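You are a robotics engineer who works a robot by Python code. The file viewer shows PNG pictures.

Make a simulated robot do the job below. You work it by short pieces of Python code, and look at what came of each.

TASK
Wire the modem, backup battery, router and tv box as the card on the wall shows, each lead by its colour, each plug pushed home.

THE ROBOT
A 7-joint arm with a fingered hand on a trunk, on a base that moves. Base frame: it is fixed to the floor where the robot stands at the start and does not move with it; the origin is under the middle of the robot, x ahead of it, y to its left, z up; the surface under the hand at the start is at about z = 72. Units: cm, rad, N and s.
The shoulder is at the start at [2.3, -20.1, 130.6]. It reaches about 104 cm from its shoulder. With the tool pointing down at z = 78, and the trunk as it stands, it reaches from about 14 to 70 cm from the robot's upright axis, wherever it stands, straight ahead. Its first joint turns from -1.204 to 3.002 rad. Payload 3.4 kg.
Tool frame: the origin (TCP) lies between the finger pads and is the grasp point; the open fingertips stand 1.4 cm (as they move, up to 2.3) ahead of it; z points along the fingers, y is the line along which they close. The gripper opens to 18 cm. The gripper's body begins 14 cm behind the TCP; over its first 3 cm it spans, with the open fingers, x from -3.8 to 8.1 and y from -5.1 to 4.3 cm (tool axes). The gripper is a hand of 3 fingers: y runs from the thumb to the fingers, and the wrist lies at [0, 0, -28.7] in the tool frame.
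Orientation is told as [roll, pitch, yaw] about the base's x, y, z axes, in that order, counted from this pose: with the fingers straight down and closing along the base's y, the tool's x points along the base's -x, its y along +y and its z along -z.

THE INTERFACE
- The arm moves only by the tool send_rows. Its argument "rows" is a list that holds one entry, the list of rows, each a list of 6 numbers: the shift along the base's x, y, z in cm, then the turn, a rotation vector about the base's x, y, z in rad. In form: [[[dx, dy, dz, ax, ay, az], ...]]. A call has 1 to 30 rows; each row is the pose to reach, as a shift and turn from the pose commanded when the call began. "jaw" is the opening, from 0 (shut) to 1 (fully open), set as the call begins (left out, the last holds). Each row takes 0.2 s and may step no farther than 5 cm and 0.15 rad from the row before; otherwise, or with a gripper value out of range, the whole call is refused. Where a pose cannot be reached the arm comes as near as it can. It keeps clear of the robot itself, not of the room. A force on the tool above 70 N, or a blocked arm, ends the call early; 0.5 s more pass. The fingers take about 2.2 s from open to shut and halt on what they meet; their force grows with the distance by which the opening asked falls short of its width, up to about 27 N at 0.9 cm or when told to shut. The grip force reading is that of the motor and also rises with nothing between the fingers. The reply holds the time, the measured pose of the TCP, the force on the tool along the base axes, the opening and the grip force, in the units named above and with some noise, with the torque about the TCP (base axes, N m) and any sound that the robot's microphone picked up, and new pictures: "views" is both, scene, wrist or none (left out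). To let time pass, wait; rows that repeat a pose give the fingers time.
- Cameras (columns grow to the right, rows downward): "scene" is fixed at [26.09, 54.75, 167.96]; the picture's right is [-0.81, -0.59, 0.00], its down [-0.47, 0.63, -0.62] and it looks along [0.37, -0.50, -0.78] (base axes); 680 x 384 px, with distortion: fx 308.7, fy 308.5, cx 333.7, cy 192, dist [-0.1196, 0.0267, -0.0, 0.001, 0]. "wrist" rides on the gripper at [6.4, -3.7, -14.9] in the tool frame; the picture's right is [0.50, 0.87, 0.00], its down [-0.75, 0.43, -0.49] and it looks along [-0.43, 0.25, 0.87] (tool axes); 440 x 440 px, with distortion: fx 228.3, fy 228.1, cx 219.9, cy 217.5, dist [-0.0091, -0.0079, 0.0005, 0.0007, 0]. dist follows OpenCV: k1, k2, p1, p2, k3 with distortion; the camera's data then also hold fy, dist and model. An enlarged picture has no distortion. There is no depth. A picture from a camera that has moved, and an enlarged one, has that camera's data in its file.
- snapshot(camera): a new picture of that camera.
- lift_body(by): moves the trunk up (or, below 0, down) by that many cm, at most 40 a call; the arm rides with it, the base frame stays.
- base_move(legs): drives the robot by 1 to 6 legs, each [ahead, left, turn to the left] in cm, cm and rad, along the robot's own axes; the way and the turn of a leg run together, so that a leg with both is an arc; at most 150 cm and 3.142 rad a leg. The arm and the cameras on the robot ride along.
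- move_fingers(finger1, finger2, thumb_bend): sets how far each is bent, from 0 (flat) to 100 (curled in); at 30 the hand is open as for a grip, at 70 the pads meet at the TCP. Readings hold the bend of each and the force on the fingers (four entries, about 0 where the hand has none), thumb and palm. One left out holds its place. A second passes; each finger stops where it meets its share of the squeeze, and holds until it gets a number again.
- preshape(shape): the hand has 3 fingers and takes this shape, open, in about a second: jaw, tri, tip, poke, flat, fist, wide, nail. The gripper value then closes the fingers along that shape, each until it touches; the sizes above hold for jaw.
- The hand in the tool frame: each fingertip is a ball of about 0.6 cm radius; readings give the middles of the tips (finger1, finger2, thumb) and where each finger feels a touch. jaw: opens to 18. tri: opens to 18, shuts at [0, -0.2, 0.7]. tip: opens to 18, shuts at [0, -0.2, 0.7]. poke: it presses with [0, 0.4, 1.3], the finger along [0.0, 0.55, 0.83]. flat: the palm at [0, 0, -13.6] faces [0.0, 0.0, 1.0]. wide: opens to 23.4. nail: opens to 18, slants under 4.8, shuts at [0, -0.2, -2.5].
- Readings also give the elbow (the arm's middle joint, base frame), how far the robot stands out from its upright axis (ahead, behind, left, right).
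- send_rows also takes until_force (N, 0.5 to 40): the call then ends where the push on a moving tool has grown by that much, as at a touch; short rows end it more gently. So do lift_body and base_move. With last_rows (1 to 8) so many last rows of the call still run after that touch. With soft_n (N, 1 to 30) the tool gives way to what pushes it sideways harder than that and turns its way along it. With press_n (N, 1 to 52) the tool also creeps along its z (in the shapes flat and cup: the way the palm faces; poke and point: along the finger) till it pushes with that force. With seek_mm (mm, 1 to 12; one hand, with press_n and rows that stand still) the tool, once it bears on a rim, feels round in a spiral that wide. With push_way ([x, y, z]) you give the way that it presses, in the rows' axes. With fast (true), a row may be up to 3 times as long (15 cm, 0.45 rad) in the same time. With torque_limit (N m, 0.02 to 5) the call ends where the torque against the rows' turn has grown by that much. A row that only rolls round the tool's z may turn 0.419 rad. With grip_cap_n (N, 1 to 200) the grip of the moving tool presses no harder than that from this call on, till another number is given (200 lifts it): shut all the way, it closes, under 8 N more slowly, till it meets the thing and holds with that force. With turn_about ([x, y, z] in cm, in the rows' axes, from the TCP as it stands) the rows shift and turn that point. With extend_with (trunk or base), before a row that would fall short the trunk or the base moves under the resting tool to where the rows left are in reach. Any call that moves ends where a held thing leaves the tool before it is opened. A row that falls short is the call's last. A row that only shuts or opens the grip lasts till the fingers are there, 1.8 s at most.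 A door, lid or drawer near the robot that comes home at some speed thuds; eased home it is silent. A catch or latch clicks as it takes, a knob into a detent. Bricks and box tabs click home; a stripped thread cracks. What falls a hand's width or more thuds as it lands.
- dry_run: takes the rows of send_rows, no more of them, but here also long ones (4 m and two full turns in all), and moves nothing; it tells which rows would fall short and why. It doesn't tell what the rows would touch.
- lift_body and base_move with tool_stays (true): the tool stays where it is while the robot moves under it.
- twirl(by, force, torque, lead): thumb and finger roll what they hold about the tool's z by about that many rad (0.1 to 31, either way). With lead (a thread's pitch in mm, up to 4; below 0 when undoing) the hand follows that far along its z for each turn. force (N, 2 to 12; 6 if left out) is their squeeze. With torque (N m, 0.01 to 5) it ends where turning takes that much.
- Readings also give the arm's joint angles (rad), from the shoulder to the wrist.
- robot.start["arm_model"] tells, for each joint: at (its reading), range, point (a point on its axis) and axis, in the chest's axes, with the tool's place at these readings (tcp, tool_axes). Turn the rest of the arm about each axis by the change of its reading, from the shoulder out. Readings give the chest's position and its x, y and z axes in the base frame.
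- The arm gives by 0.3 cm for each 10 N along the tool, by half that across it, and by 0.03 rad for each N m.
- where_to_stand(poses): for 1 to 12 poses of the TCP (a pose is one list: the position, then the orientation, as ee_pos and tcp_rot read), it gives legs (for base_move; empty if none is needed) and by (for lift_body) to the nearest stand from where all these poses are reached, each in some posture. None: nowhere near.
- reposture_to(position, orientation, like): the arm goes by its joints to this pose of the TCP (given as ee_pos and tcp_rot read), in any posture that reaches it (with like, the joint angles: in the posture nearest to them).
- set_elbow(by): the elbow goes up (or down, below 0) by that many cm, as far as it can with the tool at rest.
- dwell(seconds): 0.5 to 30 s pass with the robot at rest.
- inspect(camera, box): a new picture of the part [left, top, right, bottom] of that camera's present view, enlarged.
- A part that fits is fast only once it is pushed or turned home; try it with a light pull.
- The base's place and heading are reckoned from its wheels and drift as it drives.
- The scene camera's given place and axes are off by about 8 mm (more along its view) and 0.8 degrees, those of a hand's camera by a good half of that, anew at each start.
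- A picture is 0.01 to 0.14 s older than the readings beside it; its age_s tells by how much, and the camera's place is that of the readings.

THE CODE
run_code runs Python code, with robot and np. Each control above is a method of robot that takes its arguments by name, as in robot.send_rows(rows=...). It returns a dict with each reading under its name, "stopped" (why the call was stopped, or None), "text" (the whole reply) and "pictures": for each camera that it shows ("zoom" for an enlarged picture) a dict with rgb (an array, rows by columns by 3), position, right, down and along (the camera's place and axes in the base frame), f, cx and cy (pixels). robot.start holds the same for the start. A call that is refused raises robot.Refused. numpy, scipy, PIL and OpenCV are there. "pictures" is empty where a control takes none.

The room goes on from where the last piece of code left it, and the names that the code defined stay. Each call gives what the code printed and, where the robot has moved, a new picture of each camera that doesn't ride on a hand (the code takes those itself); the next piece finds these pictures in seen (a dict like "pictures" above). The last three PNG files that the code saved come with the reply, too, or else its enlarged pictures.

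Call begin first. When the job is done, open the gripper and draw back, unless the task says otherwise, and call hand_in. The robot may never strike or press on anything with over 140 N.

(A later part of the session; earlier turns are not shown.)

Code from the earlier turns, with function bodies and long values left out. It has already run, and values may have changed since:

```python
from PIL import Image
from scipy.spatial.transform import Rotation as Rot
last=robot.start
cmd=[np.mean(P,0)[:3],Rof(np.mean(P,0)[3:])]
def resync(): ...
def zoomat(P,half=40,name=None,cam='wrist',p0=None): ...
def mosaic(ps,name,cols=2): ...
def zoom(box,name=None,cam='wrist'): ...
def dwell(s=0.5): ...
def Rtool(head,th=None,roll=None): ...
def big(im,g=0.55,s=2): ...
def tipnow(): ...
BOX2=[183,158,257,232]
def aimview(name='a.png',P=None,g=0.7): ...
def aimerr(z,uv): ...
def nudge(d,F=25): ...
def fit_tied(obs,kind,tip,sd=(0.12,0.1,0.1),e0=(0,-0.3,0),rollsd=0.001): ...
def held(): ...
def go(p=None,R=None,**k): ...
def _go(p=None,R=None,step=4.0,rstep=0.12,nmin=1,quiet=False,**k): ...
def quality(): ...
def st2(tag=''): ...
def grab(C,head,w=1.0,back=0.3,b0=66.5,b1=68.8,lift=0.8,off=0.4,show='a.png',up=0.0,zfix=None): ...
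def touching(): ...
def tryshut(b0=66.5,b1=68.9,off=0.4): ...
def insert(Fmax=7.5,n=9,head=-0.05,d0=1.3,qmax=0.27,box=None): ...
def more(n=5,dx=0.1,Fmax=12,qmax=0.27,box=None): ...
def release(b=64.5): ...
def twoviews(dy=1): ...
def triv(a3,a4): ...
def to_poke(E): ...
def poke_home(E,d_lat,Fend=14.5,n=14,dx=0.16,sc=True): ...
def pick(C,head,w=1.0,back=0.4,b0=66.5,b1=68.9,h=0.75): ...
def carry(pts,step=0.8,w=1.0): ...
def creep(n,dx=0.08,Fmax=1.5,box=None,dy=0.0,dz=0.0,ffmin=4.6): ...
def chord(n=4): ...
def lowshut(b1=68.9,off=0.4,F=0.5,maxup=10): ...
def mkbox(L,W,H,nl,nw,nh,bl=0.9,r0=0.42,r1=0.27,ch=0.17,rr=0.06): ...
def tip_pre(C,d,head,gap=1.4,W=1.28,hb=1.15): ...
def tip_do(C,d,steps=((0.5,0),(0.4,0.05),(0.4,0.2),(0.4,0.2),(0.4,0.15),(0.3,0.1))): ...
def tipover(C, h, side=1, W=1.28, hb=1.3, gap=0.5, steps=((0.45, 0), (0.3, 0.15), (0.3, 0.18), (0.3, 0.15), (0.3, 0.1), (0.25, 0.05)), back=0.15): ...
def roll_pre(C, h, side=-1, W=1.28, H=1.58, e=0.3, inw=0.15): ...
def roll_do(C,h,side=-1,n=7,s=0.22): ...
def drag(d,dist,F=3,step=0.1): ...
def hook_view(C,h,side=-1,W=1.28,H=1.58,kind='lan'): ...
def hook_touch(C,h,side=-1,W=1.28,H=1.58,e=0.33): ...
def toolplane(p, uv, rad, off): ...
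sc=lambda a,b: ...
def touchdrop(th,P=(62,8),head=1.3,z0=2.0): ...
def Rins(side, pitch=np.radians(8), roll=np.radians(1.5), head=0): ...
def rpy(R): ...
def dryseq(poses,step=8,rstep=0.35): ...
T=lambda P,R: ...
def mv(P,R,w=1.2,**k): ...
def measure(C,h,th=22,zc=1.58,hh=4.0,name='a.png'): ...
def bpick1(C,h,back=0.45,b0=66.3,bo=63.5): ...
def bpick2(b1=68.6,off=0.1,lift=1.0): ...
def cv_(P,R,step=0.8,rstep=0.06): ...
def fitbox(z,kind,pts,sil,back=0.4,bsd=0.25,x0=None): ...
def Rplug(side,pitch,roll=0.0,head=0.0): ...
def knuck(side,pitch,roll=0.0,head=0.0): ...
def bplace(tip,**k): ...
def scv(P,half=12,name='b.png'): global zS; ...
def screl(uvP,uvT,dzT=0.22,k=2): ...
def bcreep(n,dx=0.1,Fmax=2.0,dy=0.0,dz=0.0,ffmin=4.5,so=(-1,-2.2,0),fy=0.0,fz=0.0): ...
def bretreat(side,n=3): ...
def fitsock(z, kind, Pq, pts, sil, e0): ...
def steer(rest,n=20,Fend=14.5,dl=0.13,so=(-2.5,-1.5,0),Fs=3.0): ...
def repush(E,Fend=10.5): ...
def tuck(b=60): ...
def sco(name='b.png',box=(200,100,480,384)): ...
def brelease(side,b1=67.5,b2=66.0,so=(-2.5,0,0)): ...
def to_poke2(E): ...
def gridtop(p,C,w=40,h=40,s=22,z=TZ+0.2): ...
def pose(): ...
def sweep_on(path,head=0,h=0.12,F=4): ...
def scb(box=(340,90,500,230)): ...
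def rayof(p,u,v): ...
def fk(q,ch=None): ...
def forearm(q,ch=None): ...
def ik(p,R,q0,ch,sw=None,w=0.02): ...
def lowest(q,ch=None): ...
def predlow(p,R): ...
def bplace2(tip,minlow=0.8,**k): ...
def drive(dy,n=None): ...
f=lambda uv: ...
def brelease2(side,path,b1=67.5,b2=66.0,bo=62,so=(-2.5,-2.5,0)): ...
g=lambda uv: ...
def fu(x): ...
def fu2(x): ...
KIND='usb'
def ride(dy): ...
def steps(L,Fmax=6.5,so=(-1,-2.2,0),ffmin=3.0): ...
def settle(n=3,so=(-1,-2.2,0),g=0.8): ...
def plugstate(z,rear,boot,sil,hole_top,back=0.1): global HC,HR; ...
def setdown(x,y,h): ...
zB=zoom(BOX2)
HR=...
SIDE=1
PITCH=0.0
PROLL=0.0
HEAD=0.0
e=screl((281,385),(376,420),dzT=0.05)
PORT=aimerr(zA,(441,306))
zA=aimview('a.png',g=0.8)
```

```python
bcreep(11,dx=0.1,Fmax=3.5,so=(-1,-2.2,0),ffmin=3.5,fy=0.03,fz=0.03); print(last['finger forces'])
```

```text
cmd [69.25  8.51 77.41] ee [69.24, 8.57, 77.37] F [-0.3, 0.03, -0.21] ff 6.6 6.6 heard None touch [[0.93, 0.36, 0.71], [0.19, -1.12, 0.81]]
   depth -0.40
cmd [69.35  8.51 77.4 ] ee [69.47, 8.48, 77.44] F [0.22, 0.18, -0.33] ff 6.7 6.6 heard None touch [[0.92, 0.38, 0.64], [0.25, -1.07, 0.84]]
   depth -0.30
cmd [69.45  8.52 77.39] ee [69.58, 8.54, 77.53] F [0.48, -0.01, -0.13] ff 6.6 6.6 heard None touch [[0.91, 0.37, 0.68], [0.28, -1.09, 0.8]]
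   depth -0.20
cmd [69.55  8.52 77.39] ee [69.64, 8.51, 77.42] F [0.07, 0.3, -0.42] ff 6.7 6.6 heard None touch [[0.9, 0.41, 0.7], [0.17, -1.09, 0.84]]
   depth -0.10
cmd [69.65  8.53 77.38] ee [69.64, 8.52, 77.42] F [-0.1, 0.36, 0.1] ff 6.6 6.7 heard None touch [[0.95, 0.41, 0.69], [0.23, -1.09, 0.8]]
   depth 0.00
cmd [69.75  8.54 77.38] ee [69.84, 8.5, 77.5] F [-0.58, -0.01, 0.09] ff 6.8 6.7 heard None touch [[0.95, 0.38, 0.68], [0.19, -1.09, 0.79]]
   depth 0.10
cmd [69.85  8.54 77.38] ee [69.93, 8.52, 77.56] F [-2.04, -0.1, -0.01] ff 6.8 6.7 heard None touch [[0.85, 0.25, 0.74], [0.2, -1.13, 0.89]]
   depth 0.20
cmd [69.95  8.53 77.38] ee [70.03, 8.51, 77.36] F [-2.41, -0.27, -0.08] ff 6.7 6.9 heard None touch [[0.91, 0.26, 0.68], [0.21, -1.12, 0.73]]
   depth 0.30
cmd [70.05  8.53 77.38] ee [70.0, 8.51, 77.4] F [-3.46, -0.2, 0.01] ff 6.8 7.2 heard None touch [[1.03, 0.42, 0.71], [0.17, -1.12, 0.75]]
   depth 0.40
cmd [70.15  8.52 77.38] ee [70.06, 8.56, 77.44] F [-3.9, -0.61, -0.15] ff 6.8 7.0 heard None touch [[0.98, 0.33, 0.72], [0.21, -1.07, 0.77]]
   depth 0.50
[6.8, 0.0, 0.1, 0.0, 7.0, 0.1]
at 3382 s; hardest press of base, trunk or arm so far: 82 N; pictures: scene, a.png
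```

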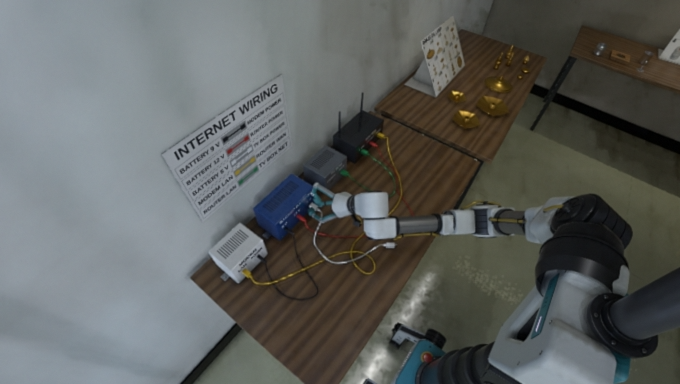

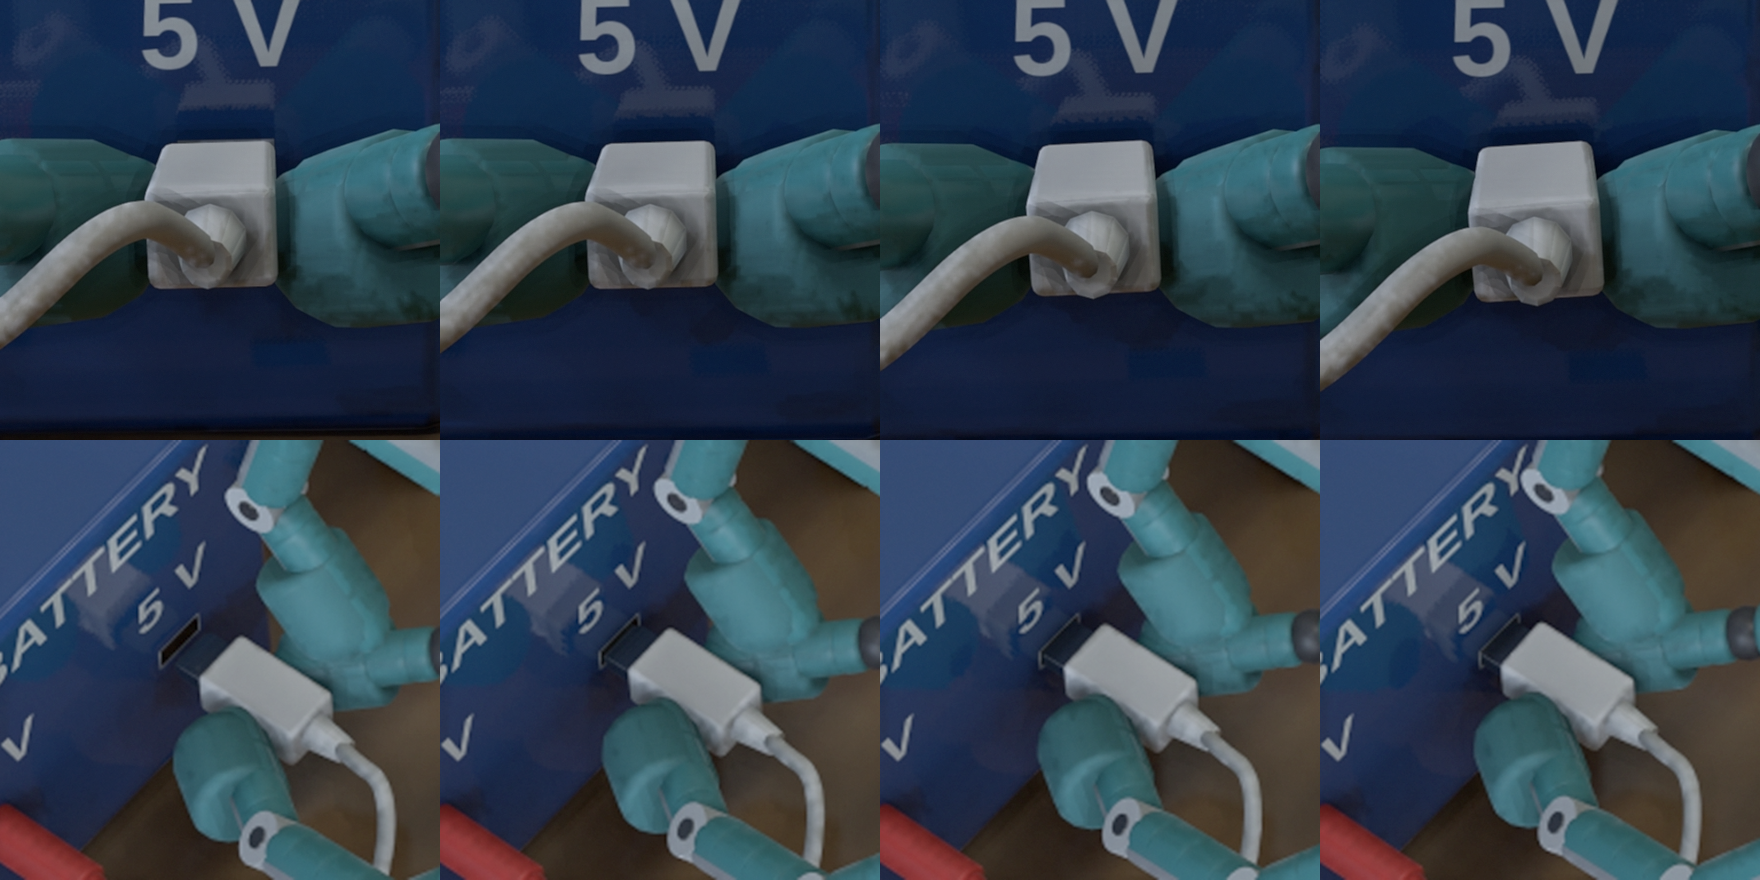

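```python
ims=[];ss=[]
for i in range(6):
    F=np.array(last['mean force'])
    h=nudge([0.08,np.clip(F[1]*0.04,-0.04,0.04),np.clip(F[2]*0.04,-0.04,0.04)]); ims.append(big(zoom(BOX2)['rgb'],0.8,1)); ss.append(scv(PORT+[-1,-2.2,0],7,None)[200:640,170:610]); ff=last['finger forces']
    if h or max(ff[0],ff[4])>7.7 or min(ff[0],ff[4])<4 or last['mean force'][0]<-7: break
k=np.linspace(0,len(ims)-1,min(4,len(ims))).round().astype(int); mosaic([ims[i] for i in k]+[ss[i] for i in k],'a.png',len(k))
```

```text
cmd [70.23  8.49 77.37] ee [70.25, 8.62, 77.32] F [-2.42, -0.56, -0.38] ff 3.6 5.0 heard None touch [[0.96, 0.5, 0.85], [0.15, -0.86, 0.67]]
at 3384 s; hardest press of base, trunk or arm so far: 82 N; pictures: scene, a.png
```

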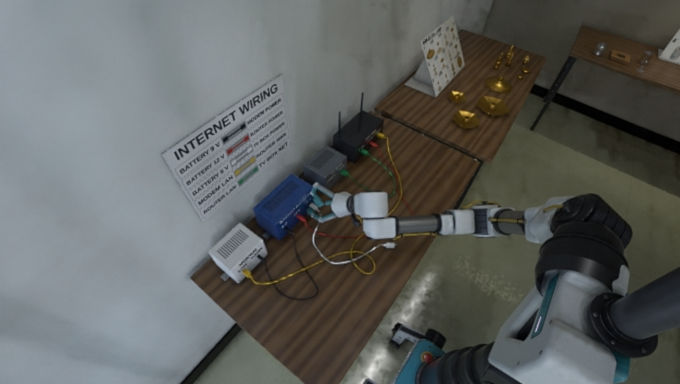

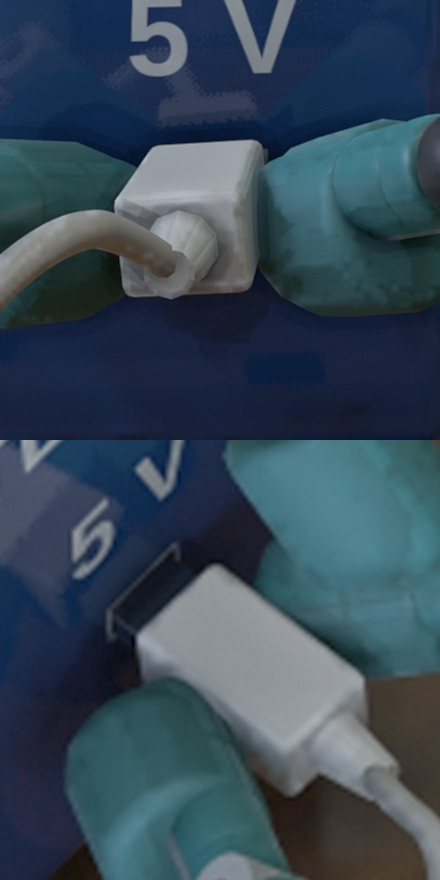

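```python
zC=settle(4)
```

```text
[3.6, 0.1, 0.1, 0.0, 4.9, 0.0] [-1.86, -1.5, -0.45] [[1.03, 0.49, 0.81], None, [0.24, -0.93, 0.65]] [66.0, 74.0, 67.0] [1.15, 0.94, 0.9] [0.02, -1.23, 0.72]
[3.6, 0.0, 0.1, 0.0, 5.0, 0.1] [-2.19, -1.25, -0.59] [[1.05, 0.45, 0.76], None, [0.19, -0.85, 0.64]] [66.0, 74.0, 67.0] [1.15, 0.94, 0.9] [0.02, -1.23, 0.72]
[3.7, 0.0, 0.1, 0.0, 5.0, 0.1] [-2.39, -1.1, -0.25] [[0.99, 0.48, 0.78], None, [0.14, -0.92, 0.71]] [66.0, 74.0, 67.0] [1.15, 0.94, 0.9] [0.02, -1.23, 0.72]
[3.6, 0.0, 0.0, 0.0, 5.0, 0.0] [-2.51, -0.95, -0.73] [[1.02, 0.5, 0.76], None, [0.24, -0.88, 0.73]] [66.0, 74.0, 67.0] [1.15, 0.94, 0.9] [0.02, -1.23, 0.72]
at 3386 s; hardest press of base, trunk or arm so far: 82 N; pictures: scene, a.png
```

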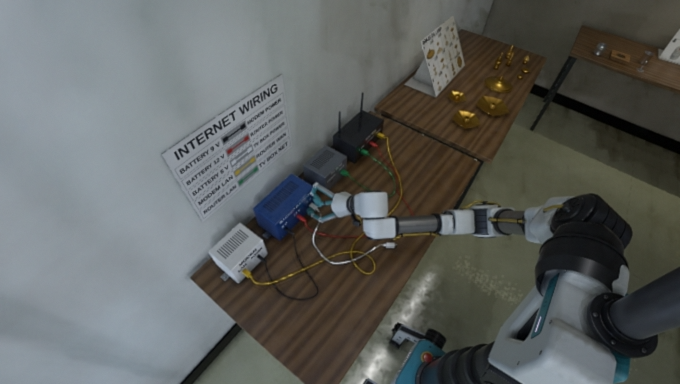

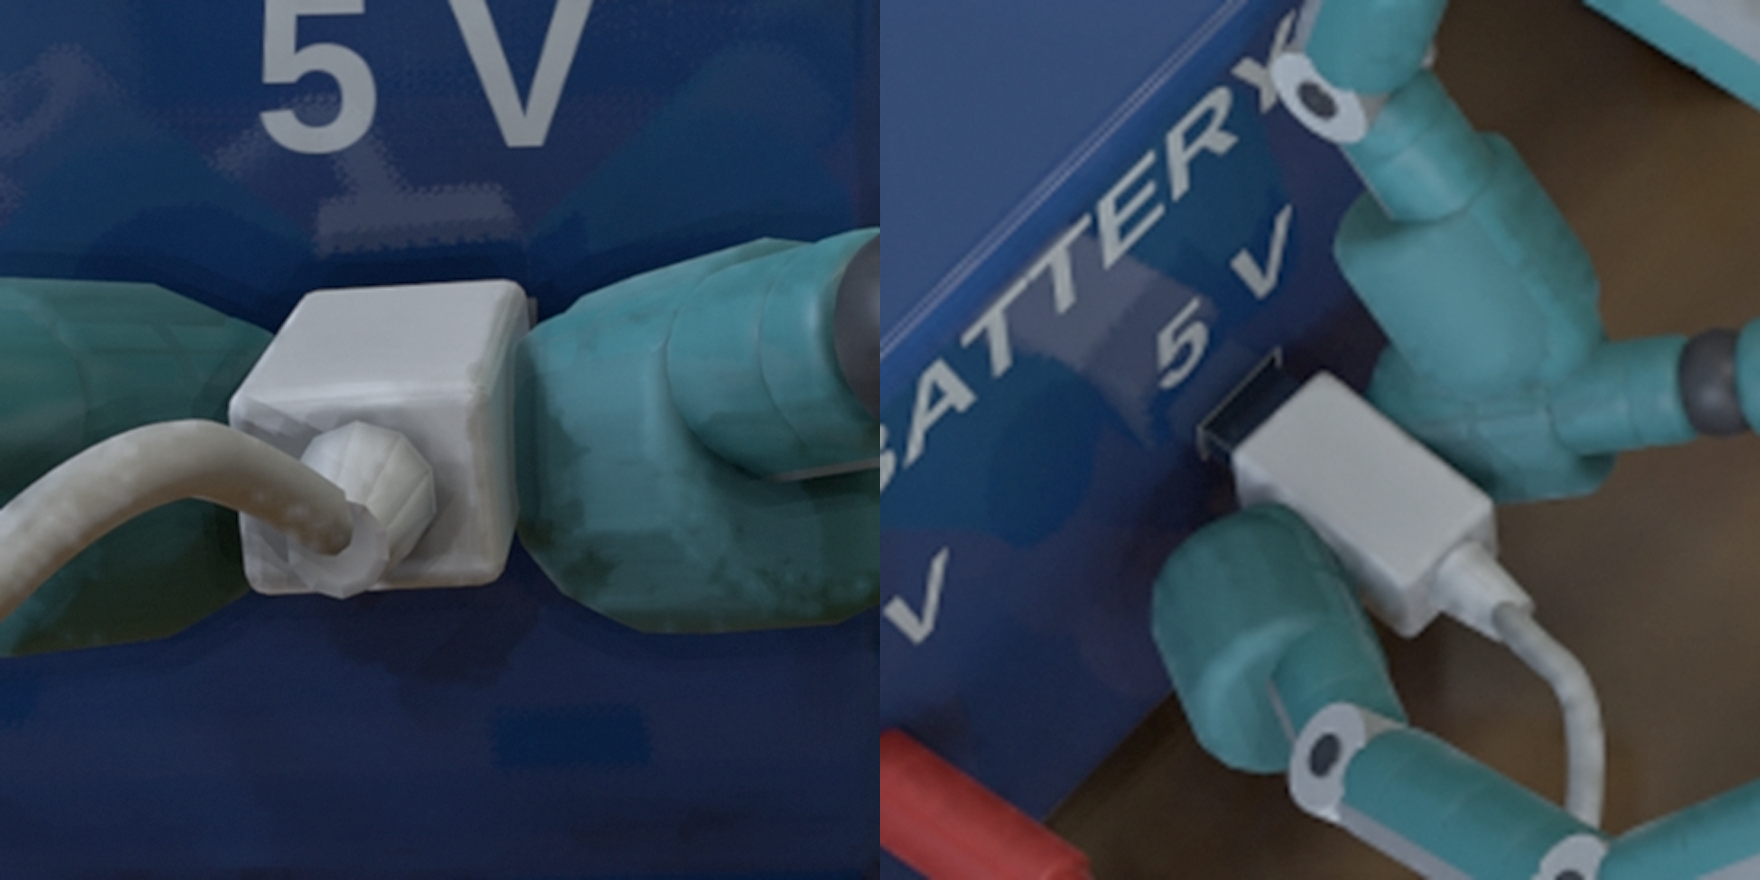

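```python
import inspect as _i
z=settle(1,so=(-1.5,-2.2,0))
```

```text
[3.6, 0.0, 0.0, 0.1, 5.1, 0.0] [-2.39, -0.96, -0.58] [[0.99, 0.56, 0.84], None, [0.16, -0.83, 0.65]] [66.0, 74.0, 67.0] [1.15, 0.94, 0.9] [0.02, -1.23, 0.72]
at 3386 s; hardest press of base, trunk or arm so far: 82 N; pictures: scene, a.png
```

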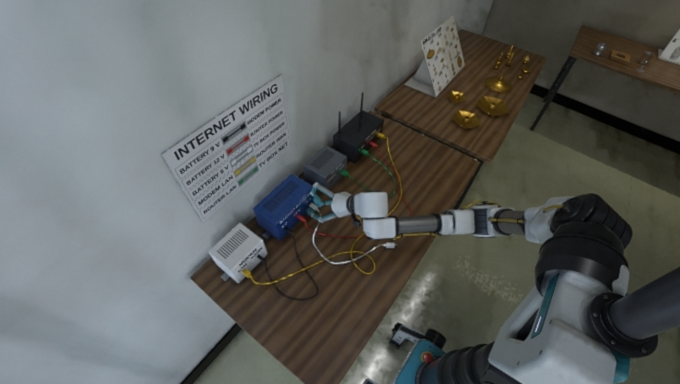

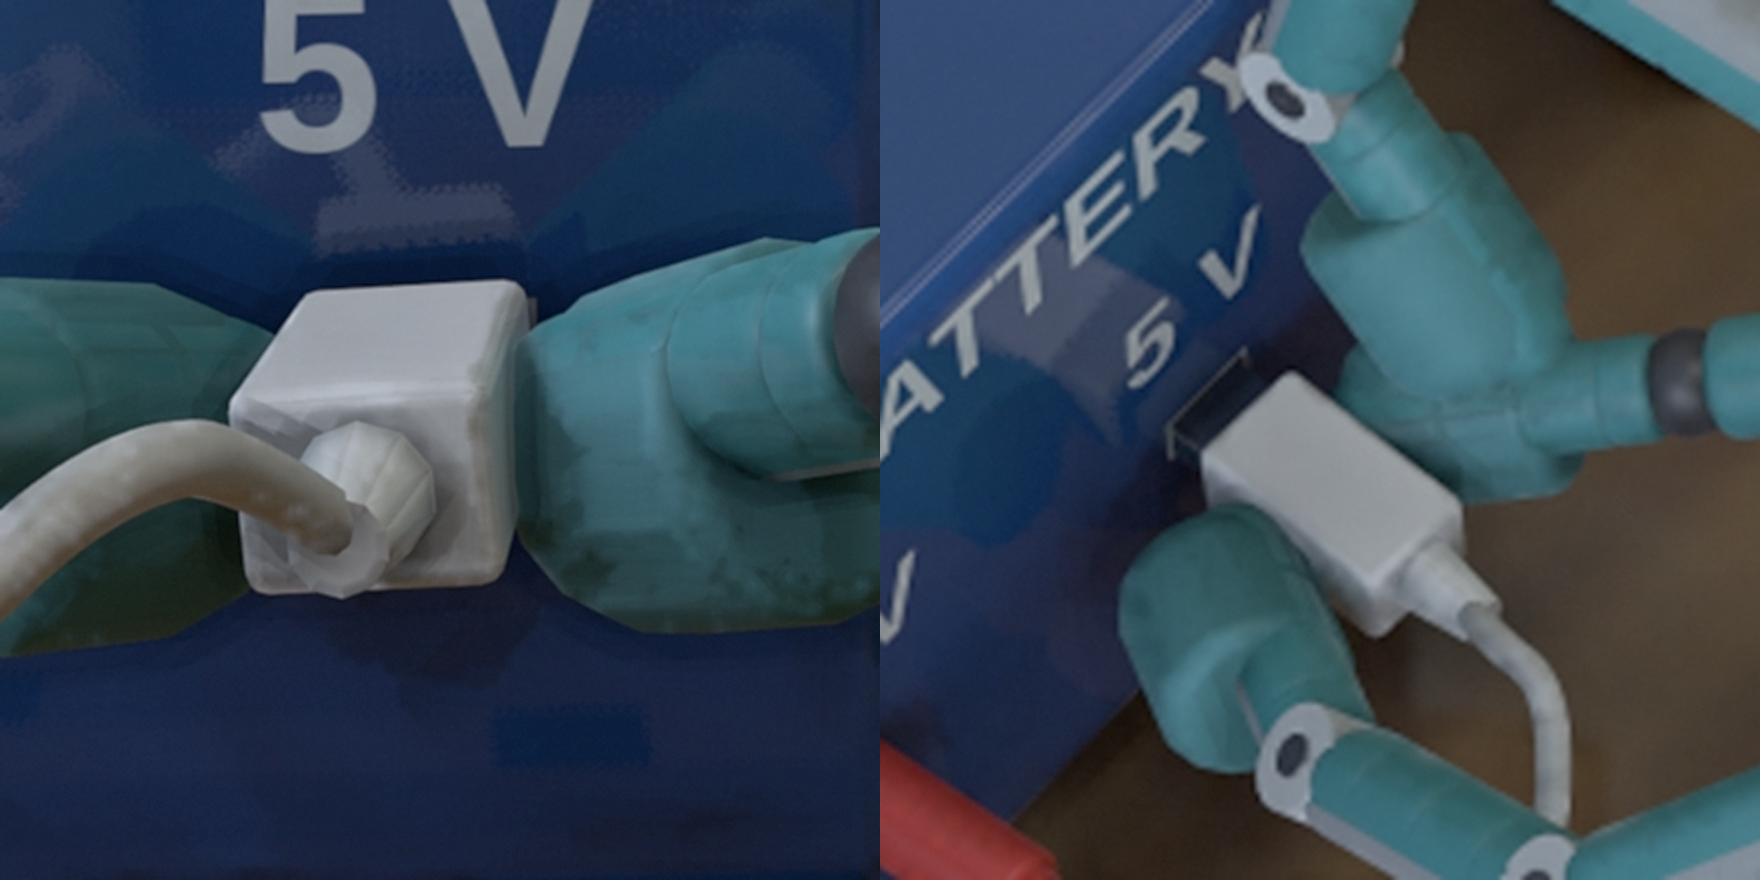

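```python
steps([[0,-0.07,0],[0,-0.07,0],[0,-0.07,0]],Fmax=6.5,so=(-1.5,-2.2,0),ffmin=2.5)
```

```text
cmd [70.23  8.42 77.37] ee [70.31, 8.31, 77.32] F [-1.27, -0.57, -0.1] ff 3.9 4.3 heard None touch [[1.01, 0.32, 0.68], [0.21, -1.06, 0.83]]
cmd [70.23  8.35 77.37] ee [70.32, 8.45, 77.43] F [-0.95, -0.42, 0.03] ff 4.1 4.5 heard None touch [[1.06, 0.38, 0.66], [0.27, -0.88, 0.66]]
cmd [70.23  8.28 77.37] ee [70.32, 8.46, 77.43] F [-0.51, -0.35, -0.04] ff 4.1 4.6 heard None touch [[1.08, 0.37, 0.59], [0.23, -1.03, 0.73]]
[4.1, 0.0, 0.1, 0.0, 4.6, 0.1] [ 0.58 -0.22 -0.05]
at 3391 s; hardest press of base, trunk or arm so far: 82 N; pictures: scene, a.png
```

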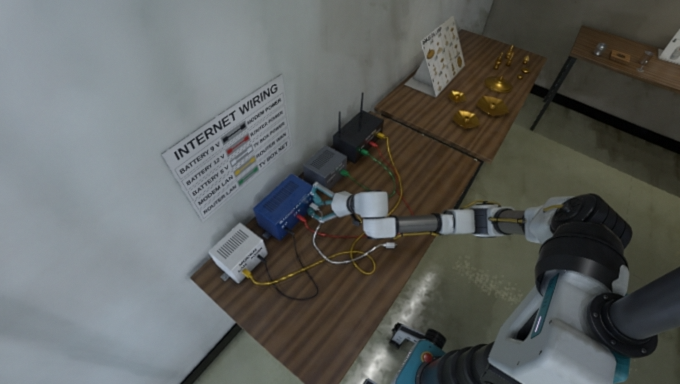

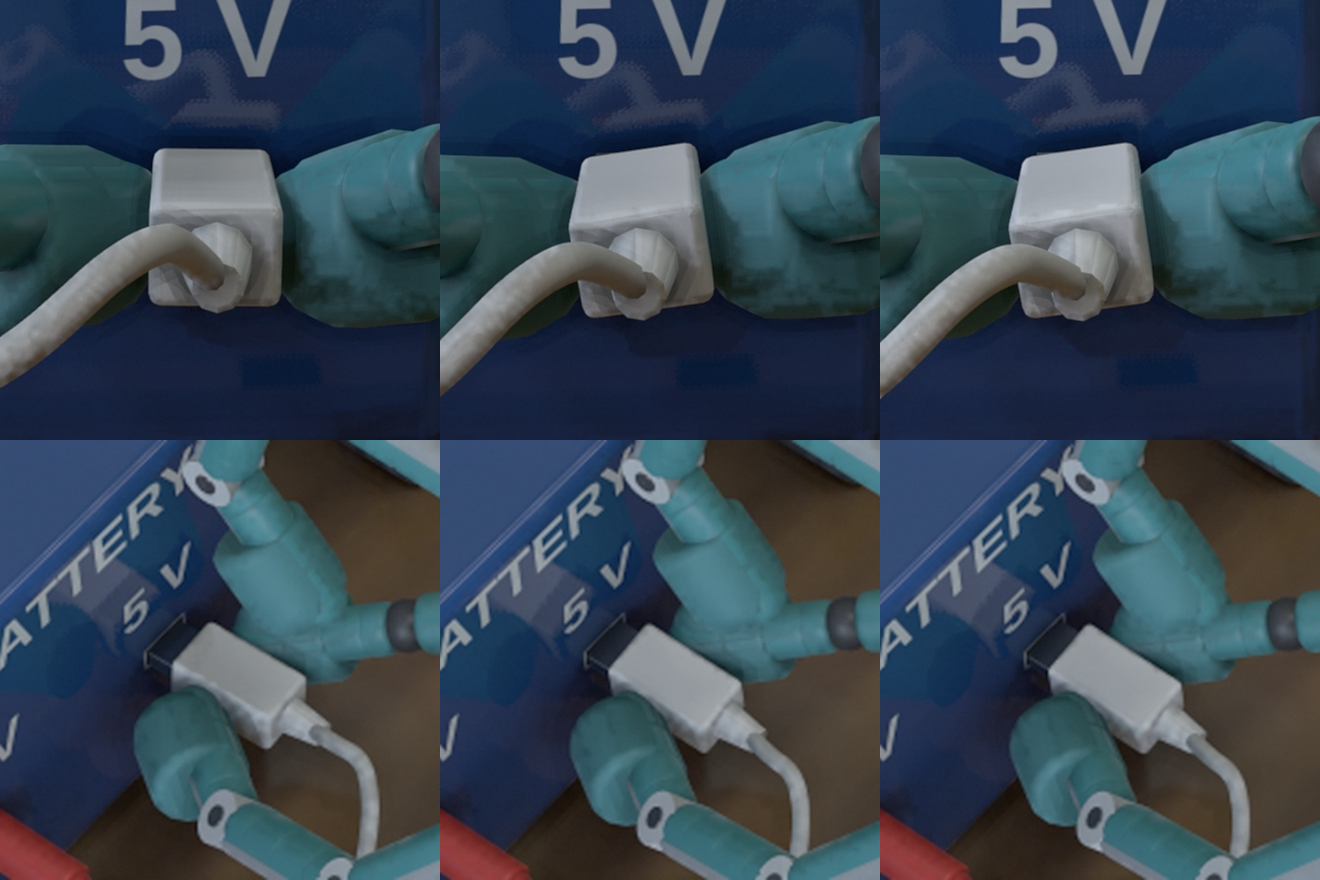

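```python
def rollx(deg,P=None):
    P=np.array([70.5,PORT[1],PORT[2]]) if P is None else np.asarray(P,float)
    Q=Rot.from_rotvec([np.radians(deg),0,0]).as_matrix()
    go(P+Q@(cmd[0]-P),Q@cmd[1],nmin=4,quiet=True,until_force=8); dwell()
    print('cmd',cmd[0],last['mean force'],last['finger forces'],last.get('touch'))
rollx(3); rollx(3)
z=settle(1,so=(-1.5,-2.2,0))
```

```text
cmd [70.23  8.24 77.36] [0.31, 0.14, 0.1] [4.3, 0.0, 0.1, 0.0, 4.3, 0.0] [[1.08, 0.37, 0.69], None, [0.34, -0.94, 0.59]]
cmd [70.23  8.2  77.35] [-1.22, -0.14, -0.31] [4.1, 0.0, 0.0, 0.0, 4.5, 0.1] [[1.05, 0.37, 0.8], None, [0.25, -0.93, 0.69]]
[4.2, 0.0, 0.1, 0.1, 4.6, 0.0] [-0.68, -0.16, -0.14] [[1.14, 0.48, 0.78], None, [0.34, -0.87, 0.66]] [66.0, 74.0, 66.0] [1.46, 0.83, 0.81] [0.01, -1.3, 0.69]
at 3395 s; hardest press of base, trunk or arm so far: 82 N; pictures: scene, a.png
```

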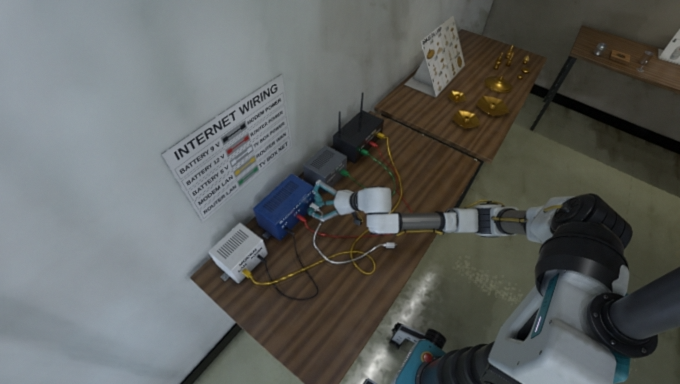

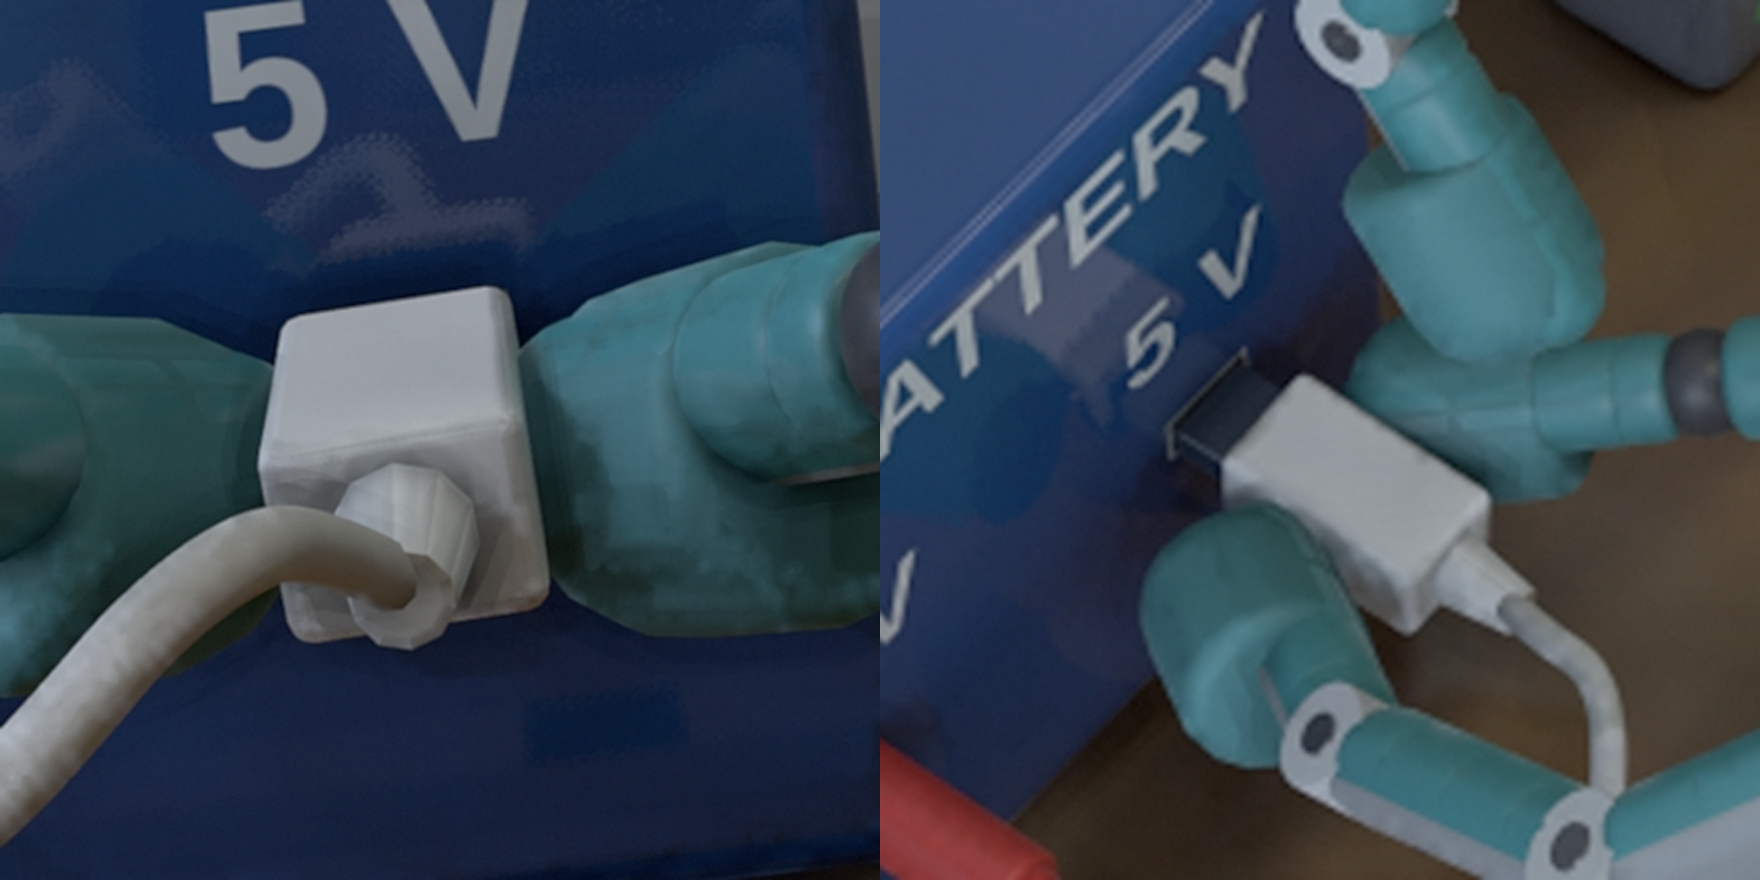

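```python
steps([[0.08,0,0]]*6,Fmax=4.5,so=(-1.5,-2.2,0),ffmin=2.8)
```

```text
cmd [70.31  8.2  77.35] ee [70.31, 8.21, 77.38] F [-1.42, 0.01, -0.04] ff 4.5 4.6 heard None touch [[1.23, 0.41, 0.82], [0.34, -0.8, 0.66]]
cmd [70.39  8.2  77.35] ee [70.41, 8.19, 77.4] F [-1.99, 0.98, -0.23] ff 5.3 3.6 heard None touch [[0.68, 0.47, 0.75], [0.16, -0.96, 0.67]]
cmd [70.47  8.2  77.35] ee [70.59, 8.33, 77.36] F [-0.8, 0.3, 0.31] ff 1.4 2.4 heard None touch [[0.98, 0.39, 0.9], [0.29, -1.09, 0.86]]
[1.4, 0.0, 0.1, 0.0, 2.4, 0.0] [ 0.82 -0.22 -0.08]
at 3401 s; hardest press of base, trunk or arm so far: 82 N; pictures: scene, a.png
```

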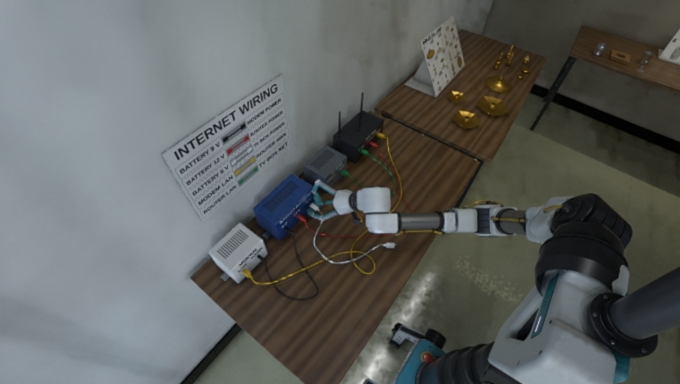

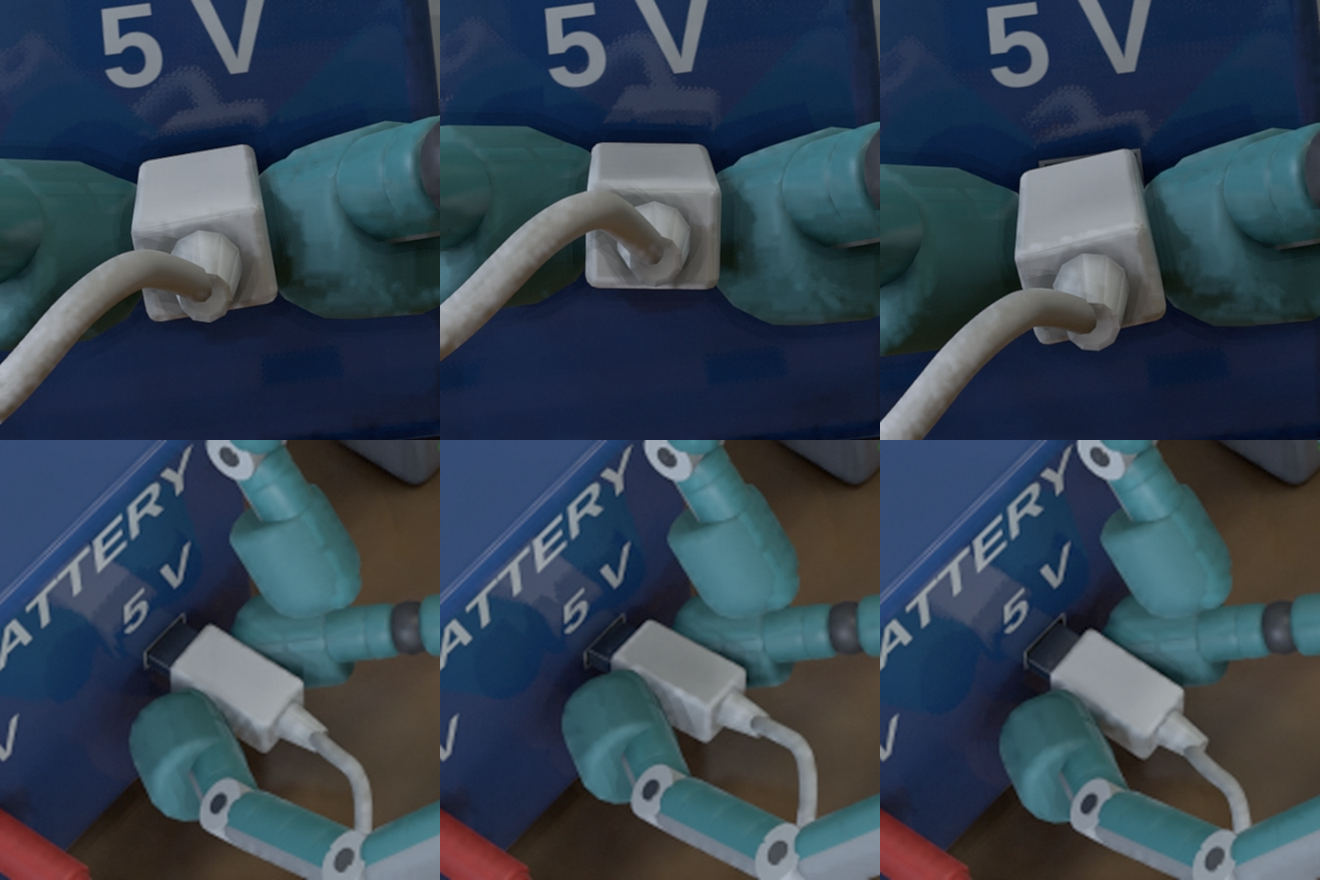

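```python
z=settle(3,so=(-1.5,-2.2,0))
```

```text
[2.2, 0.1, 0.1, 0.1, 1.2, 0.0] [-0.87, 0.41, -0.36] [[1.09, 0.09, 0.83], None, [0.28, -1.22, 0.86]] [66.0, 74.0, 67.0] [1.46, 0.57, 0.75] [-0.02, -1.63, 0.81]
[3.7, 0.0, 0.0, 0.0, 4.5, 0.0] [-0.77, 0.07, -0.59] [[0.82, 0.54, 0.68], None, [0.18, -1.05, 0.73]] [67.0, 74.0, 67.0] [0.92, 0.83, 0.64] [0.03, -1.4, 0.77]
[3.9, 0.0, 0.0, 0.0, 5.8, 0.0] [-1.15, -1.47, -0.86] [[1.08, 0.71, 0.63], None, [0.22, -0.86, 0.7]] [66.0, 74.0, 67.0] [1.24, 0.96, 0.8] [0.01, -1.08, 0.73]
at 3403 s; hardest press of base, trunk or arm so far: 82 N; pictures: scene, a.png
```

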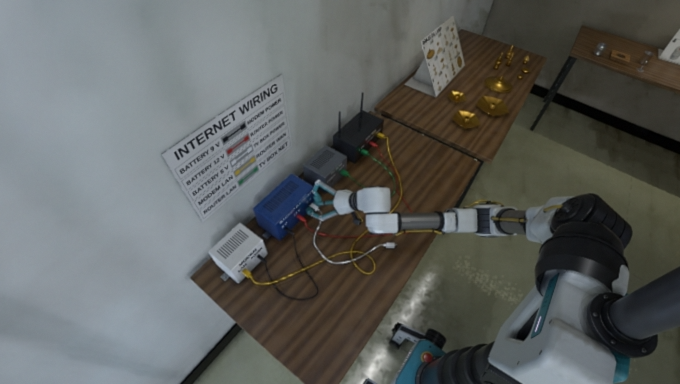

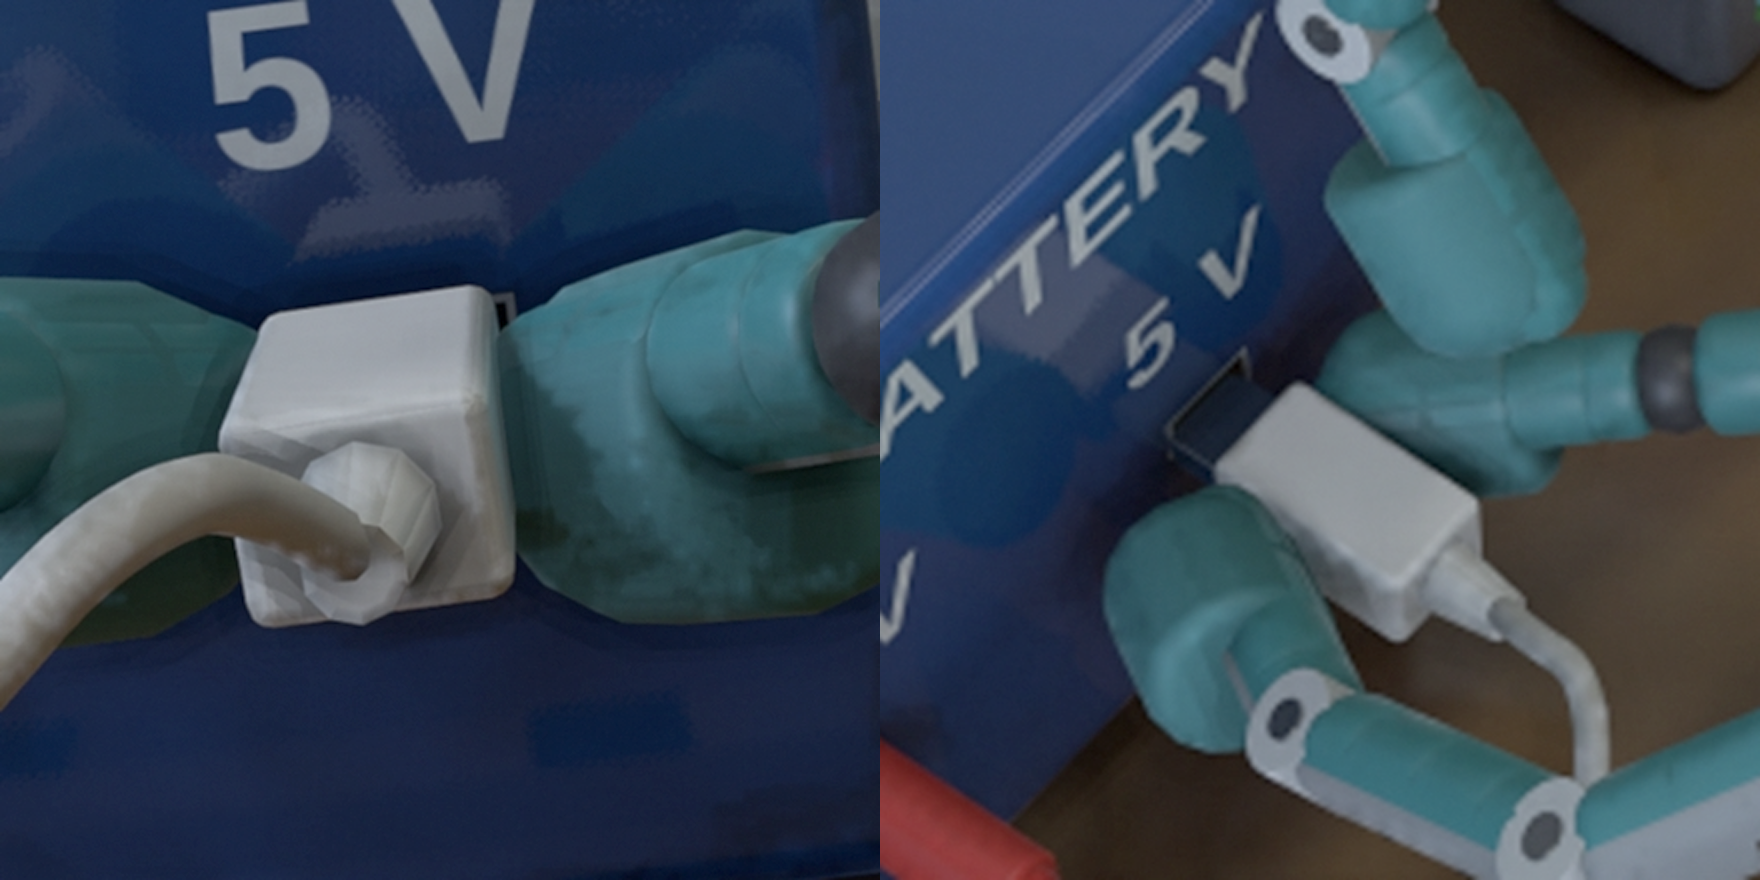

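```python
go(cmd[0]+[-0.5,0,0],step=0.15,quiet=True,until_force=5); dwell(); st2('out')
go(cmd[0]+[-1.5,0,-0.8],step=0.3,quiet=True,until_force=5); dwell(); st2('out2')
z=zoom(BOX2); z2=zoomat(PORT,20)
mosaic([big(z['rgb'],0.8),big(z2['rgb'],0.5)],'a.png')
```

```text
out z 77.46 F [0.38, 0.2, 0.27] ff 5.2 5.2 tipz [76.86 76.47] q -0.01 tips [1.19, 1.15, 0.76] [0.06, -1.04, 0.7]
out2 z 76.55 F [0.16, -0.01, -0.15] ff 5.0 5.2 tipz [75.95 75.56] q 0.03 tips [1.19, 1.15, 0.76] [0.06, -1.04, 0.7]
at 3408 s; hardest press of base, trunk or arm so far: 82 N; pictures: scene, a.png
```

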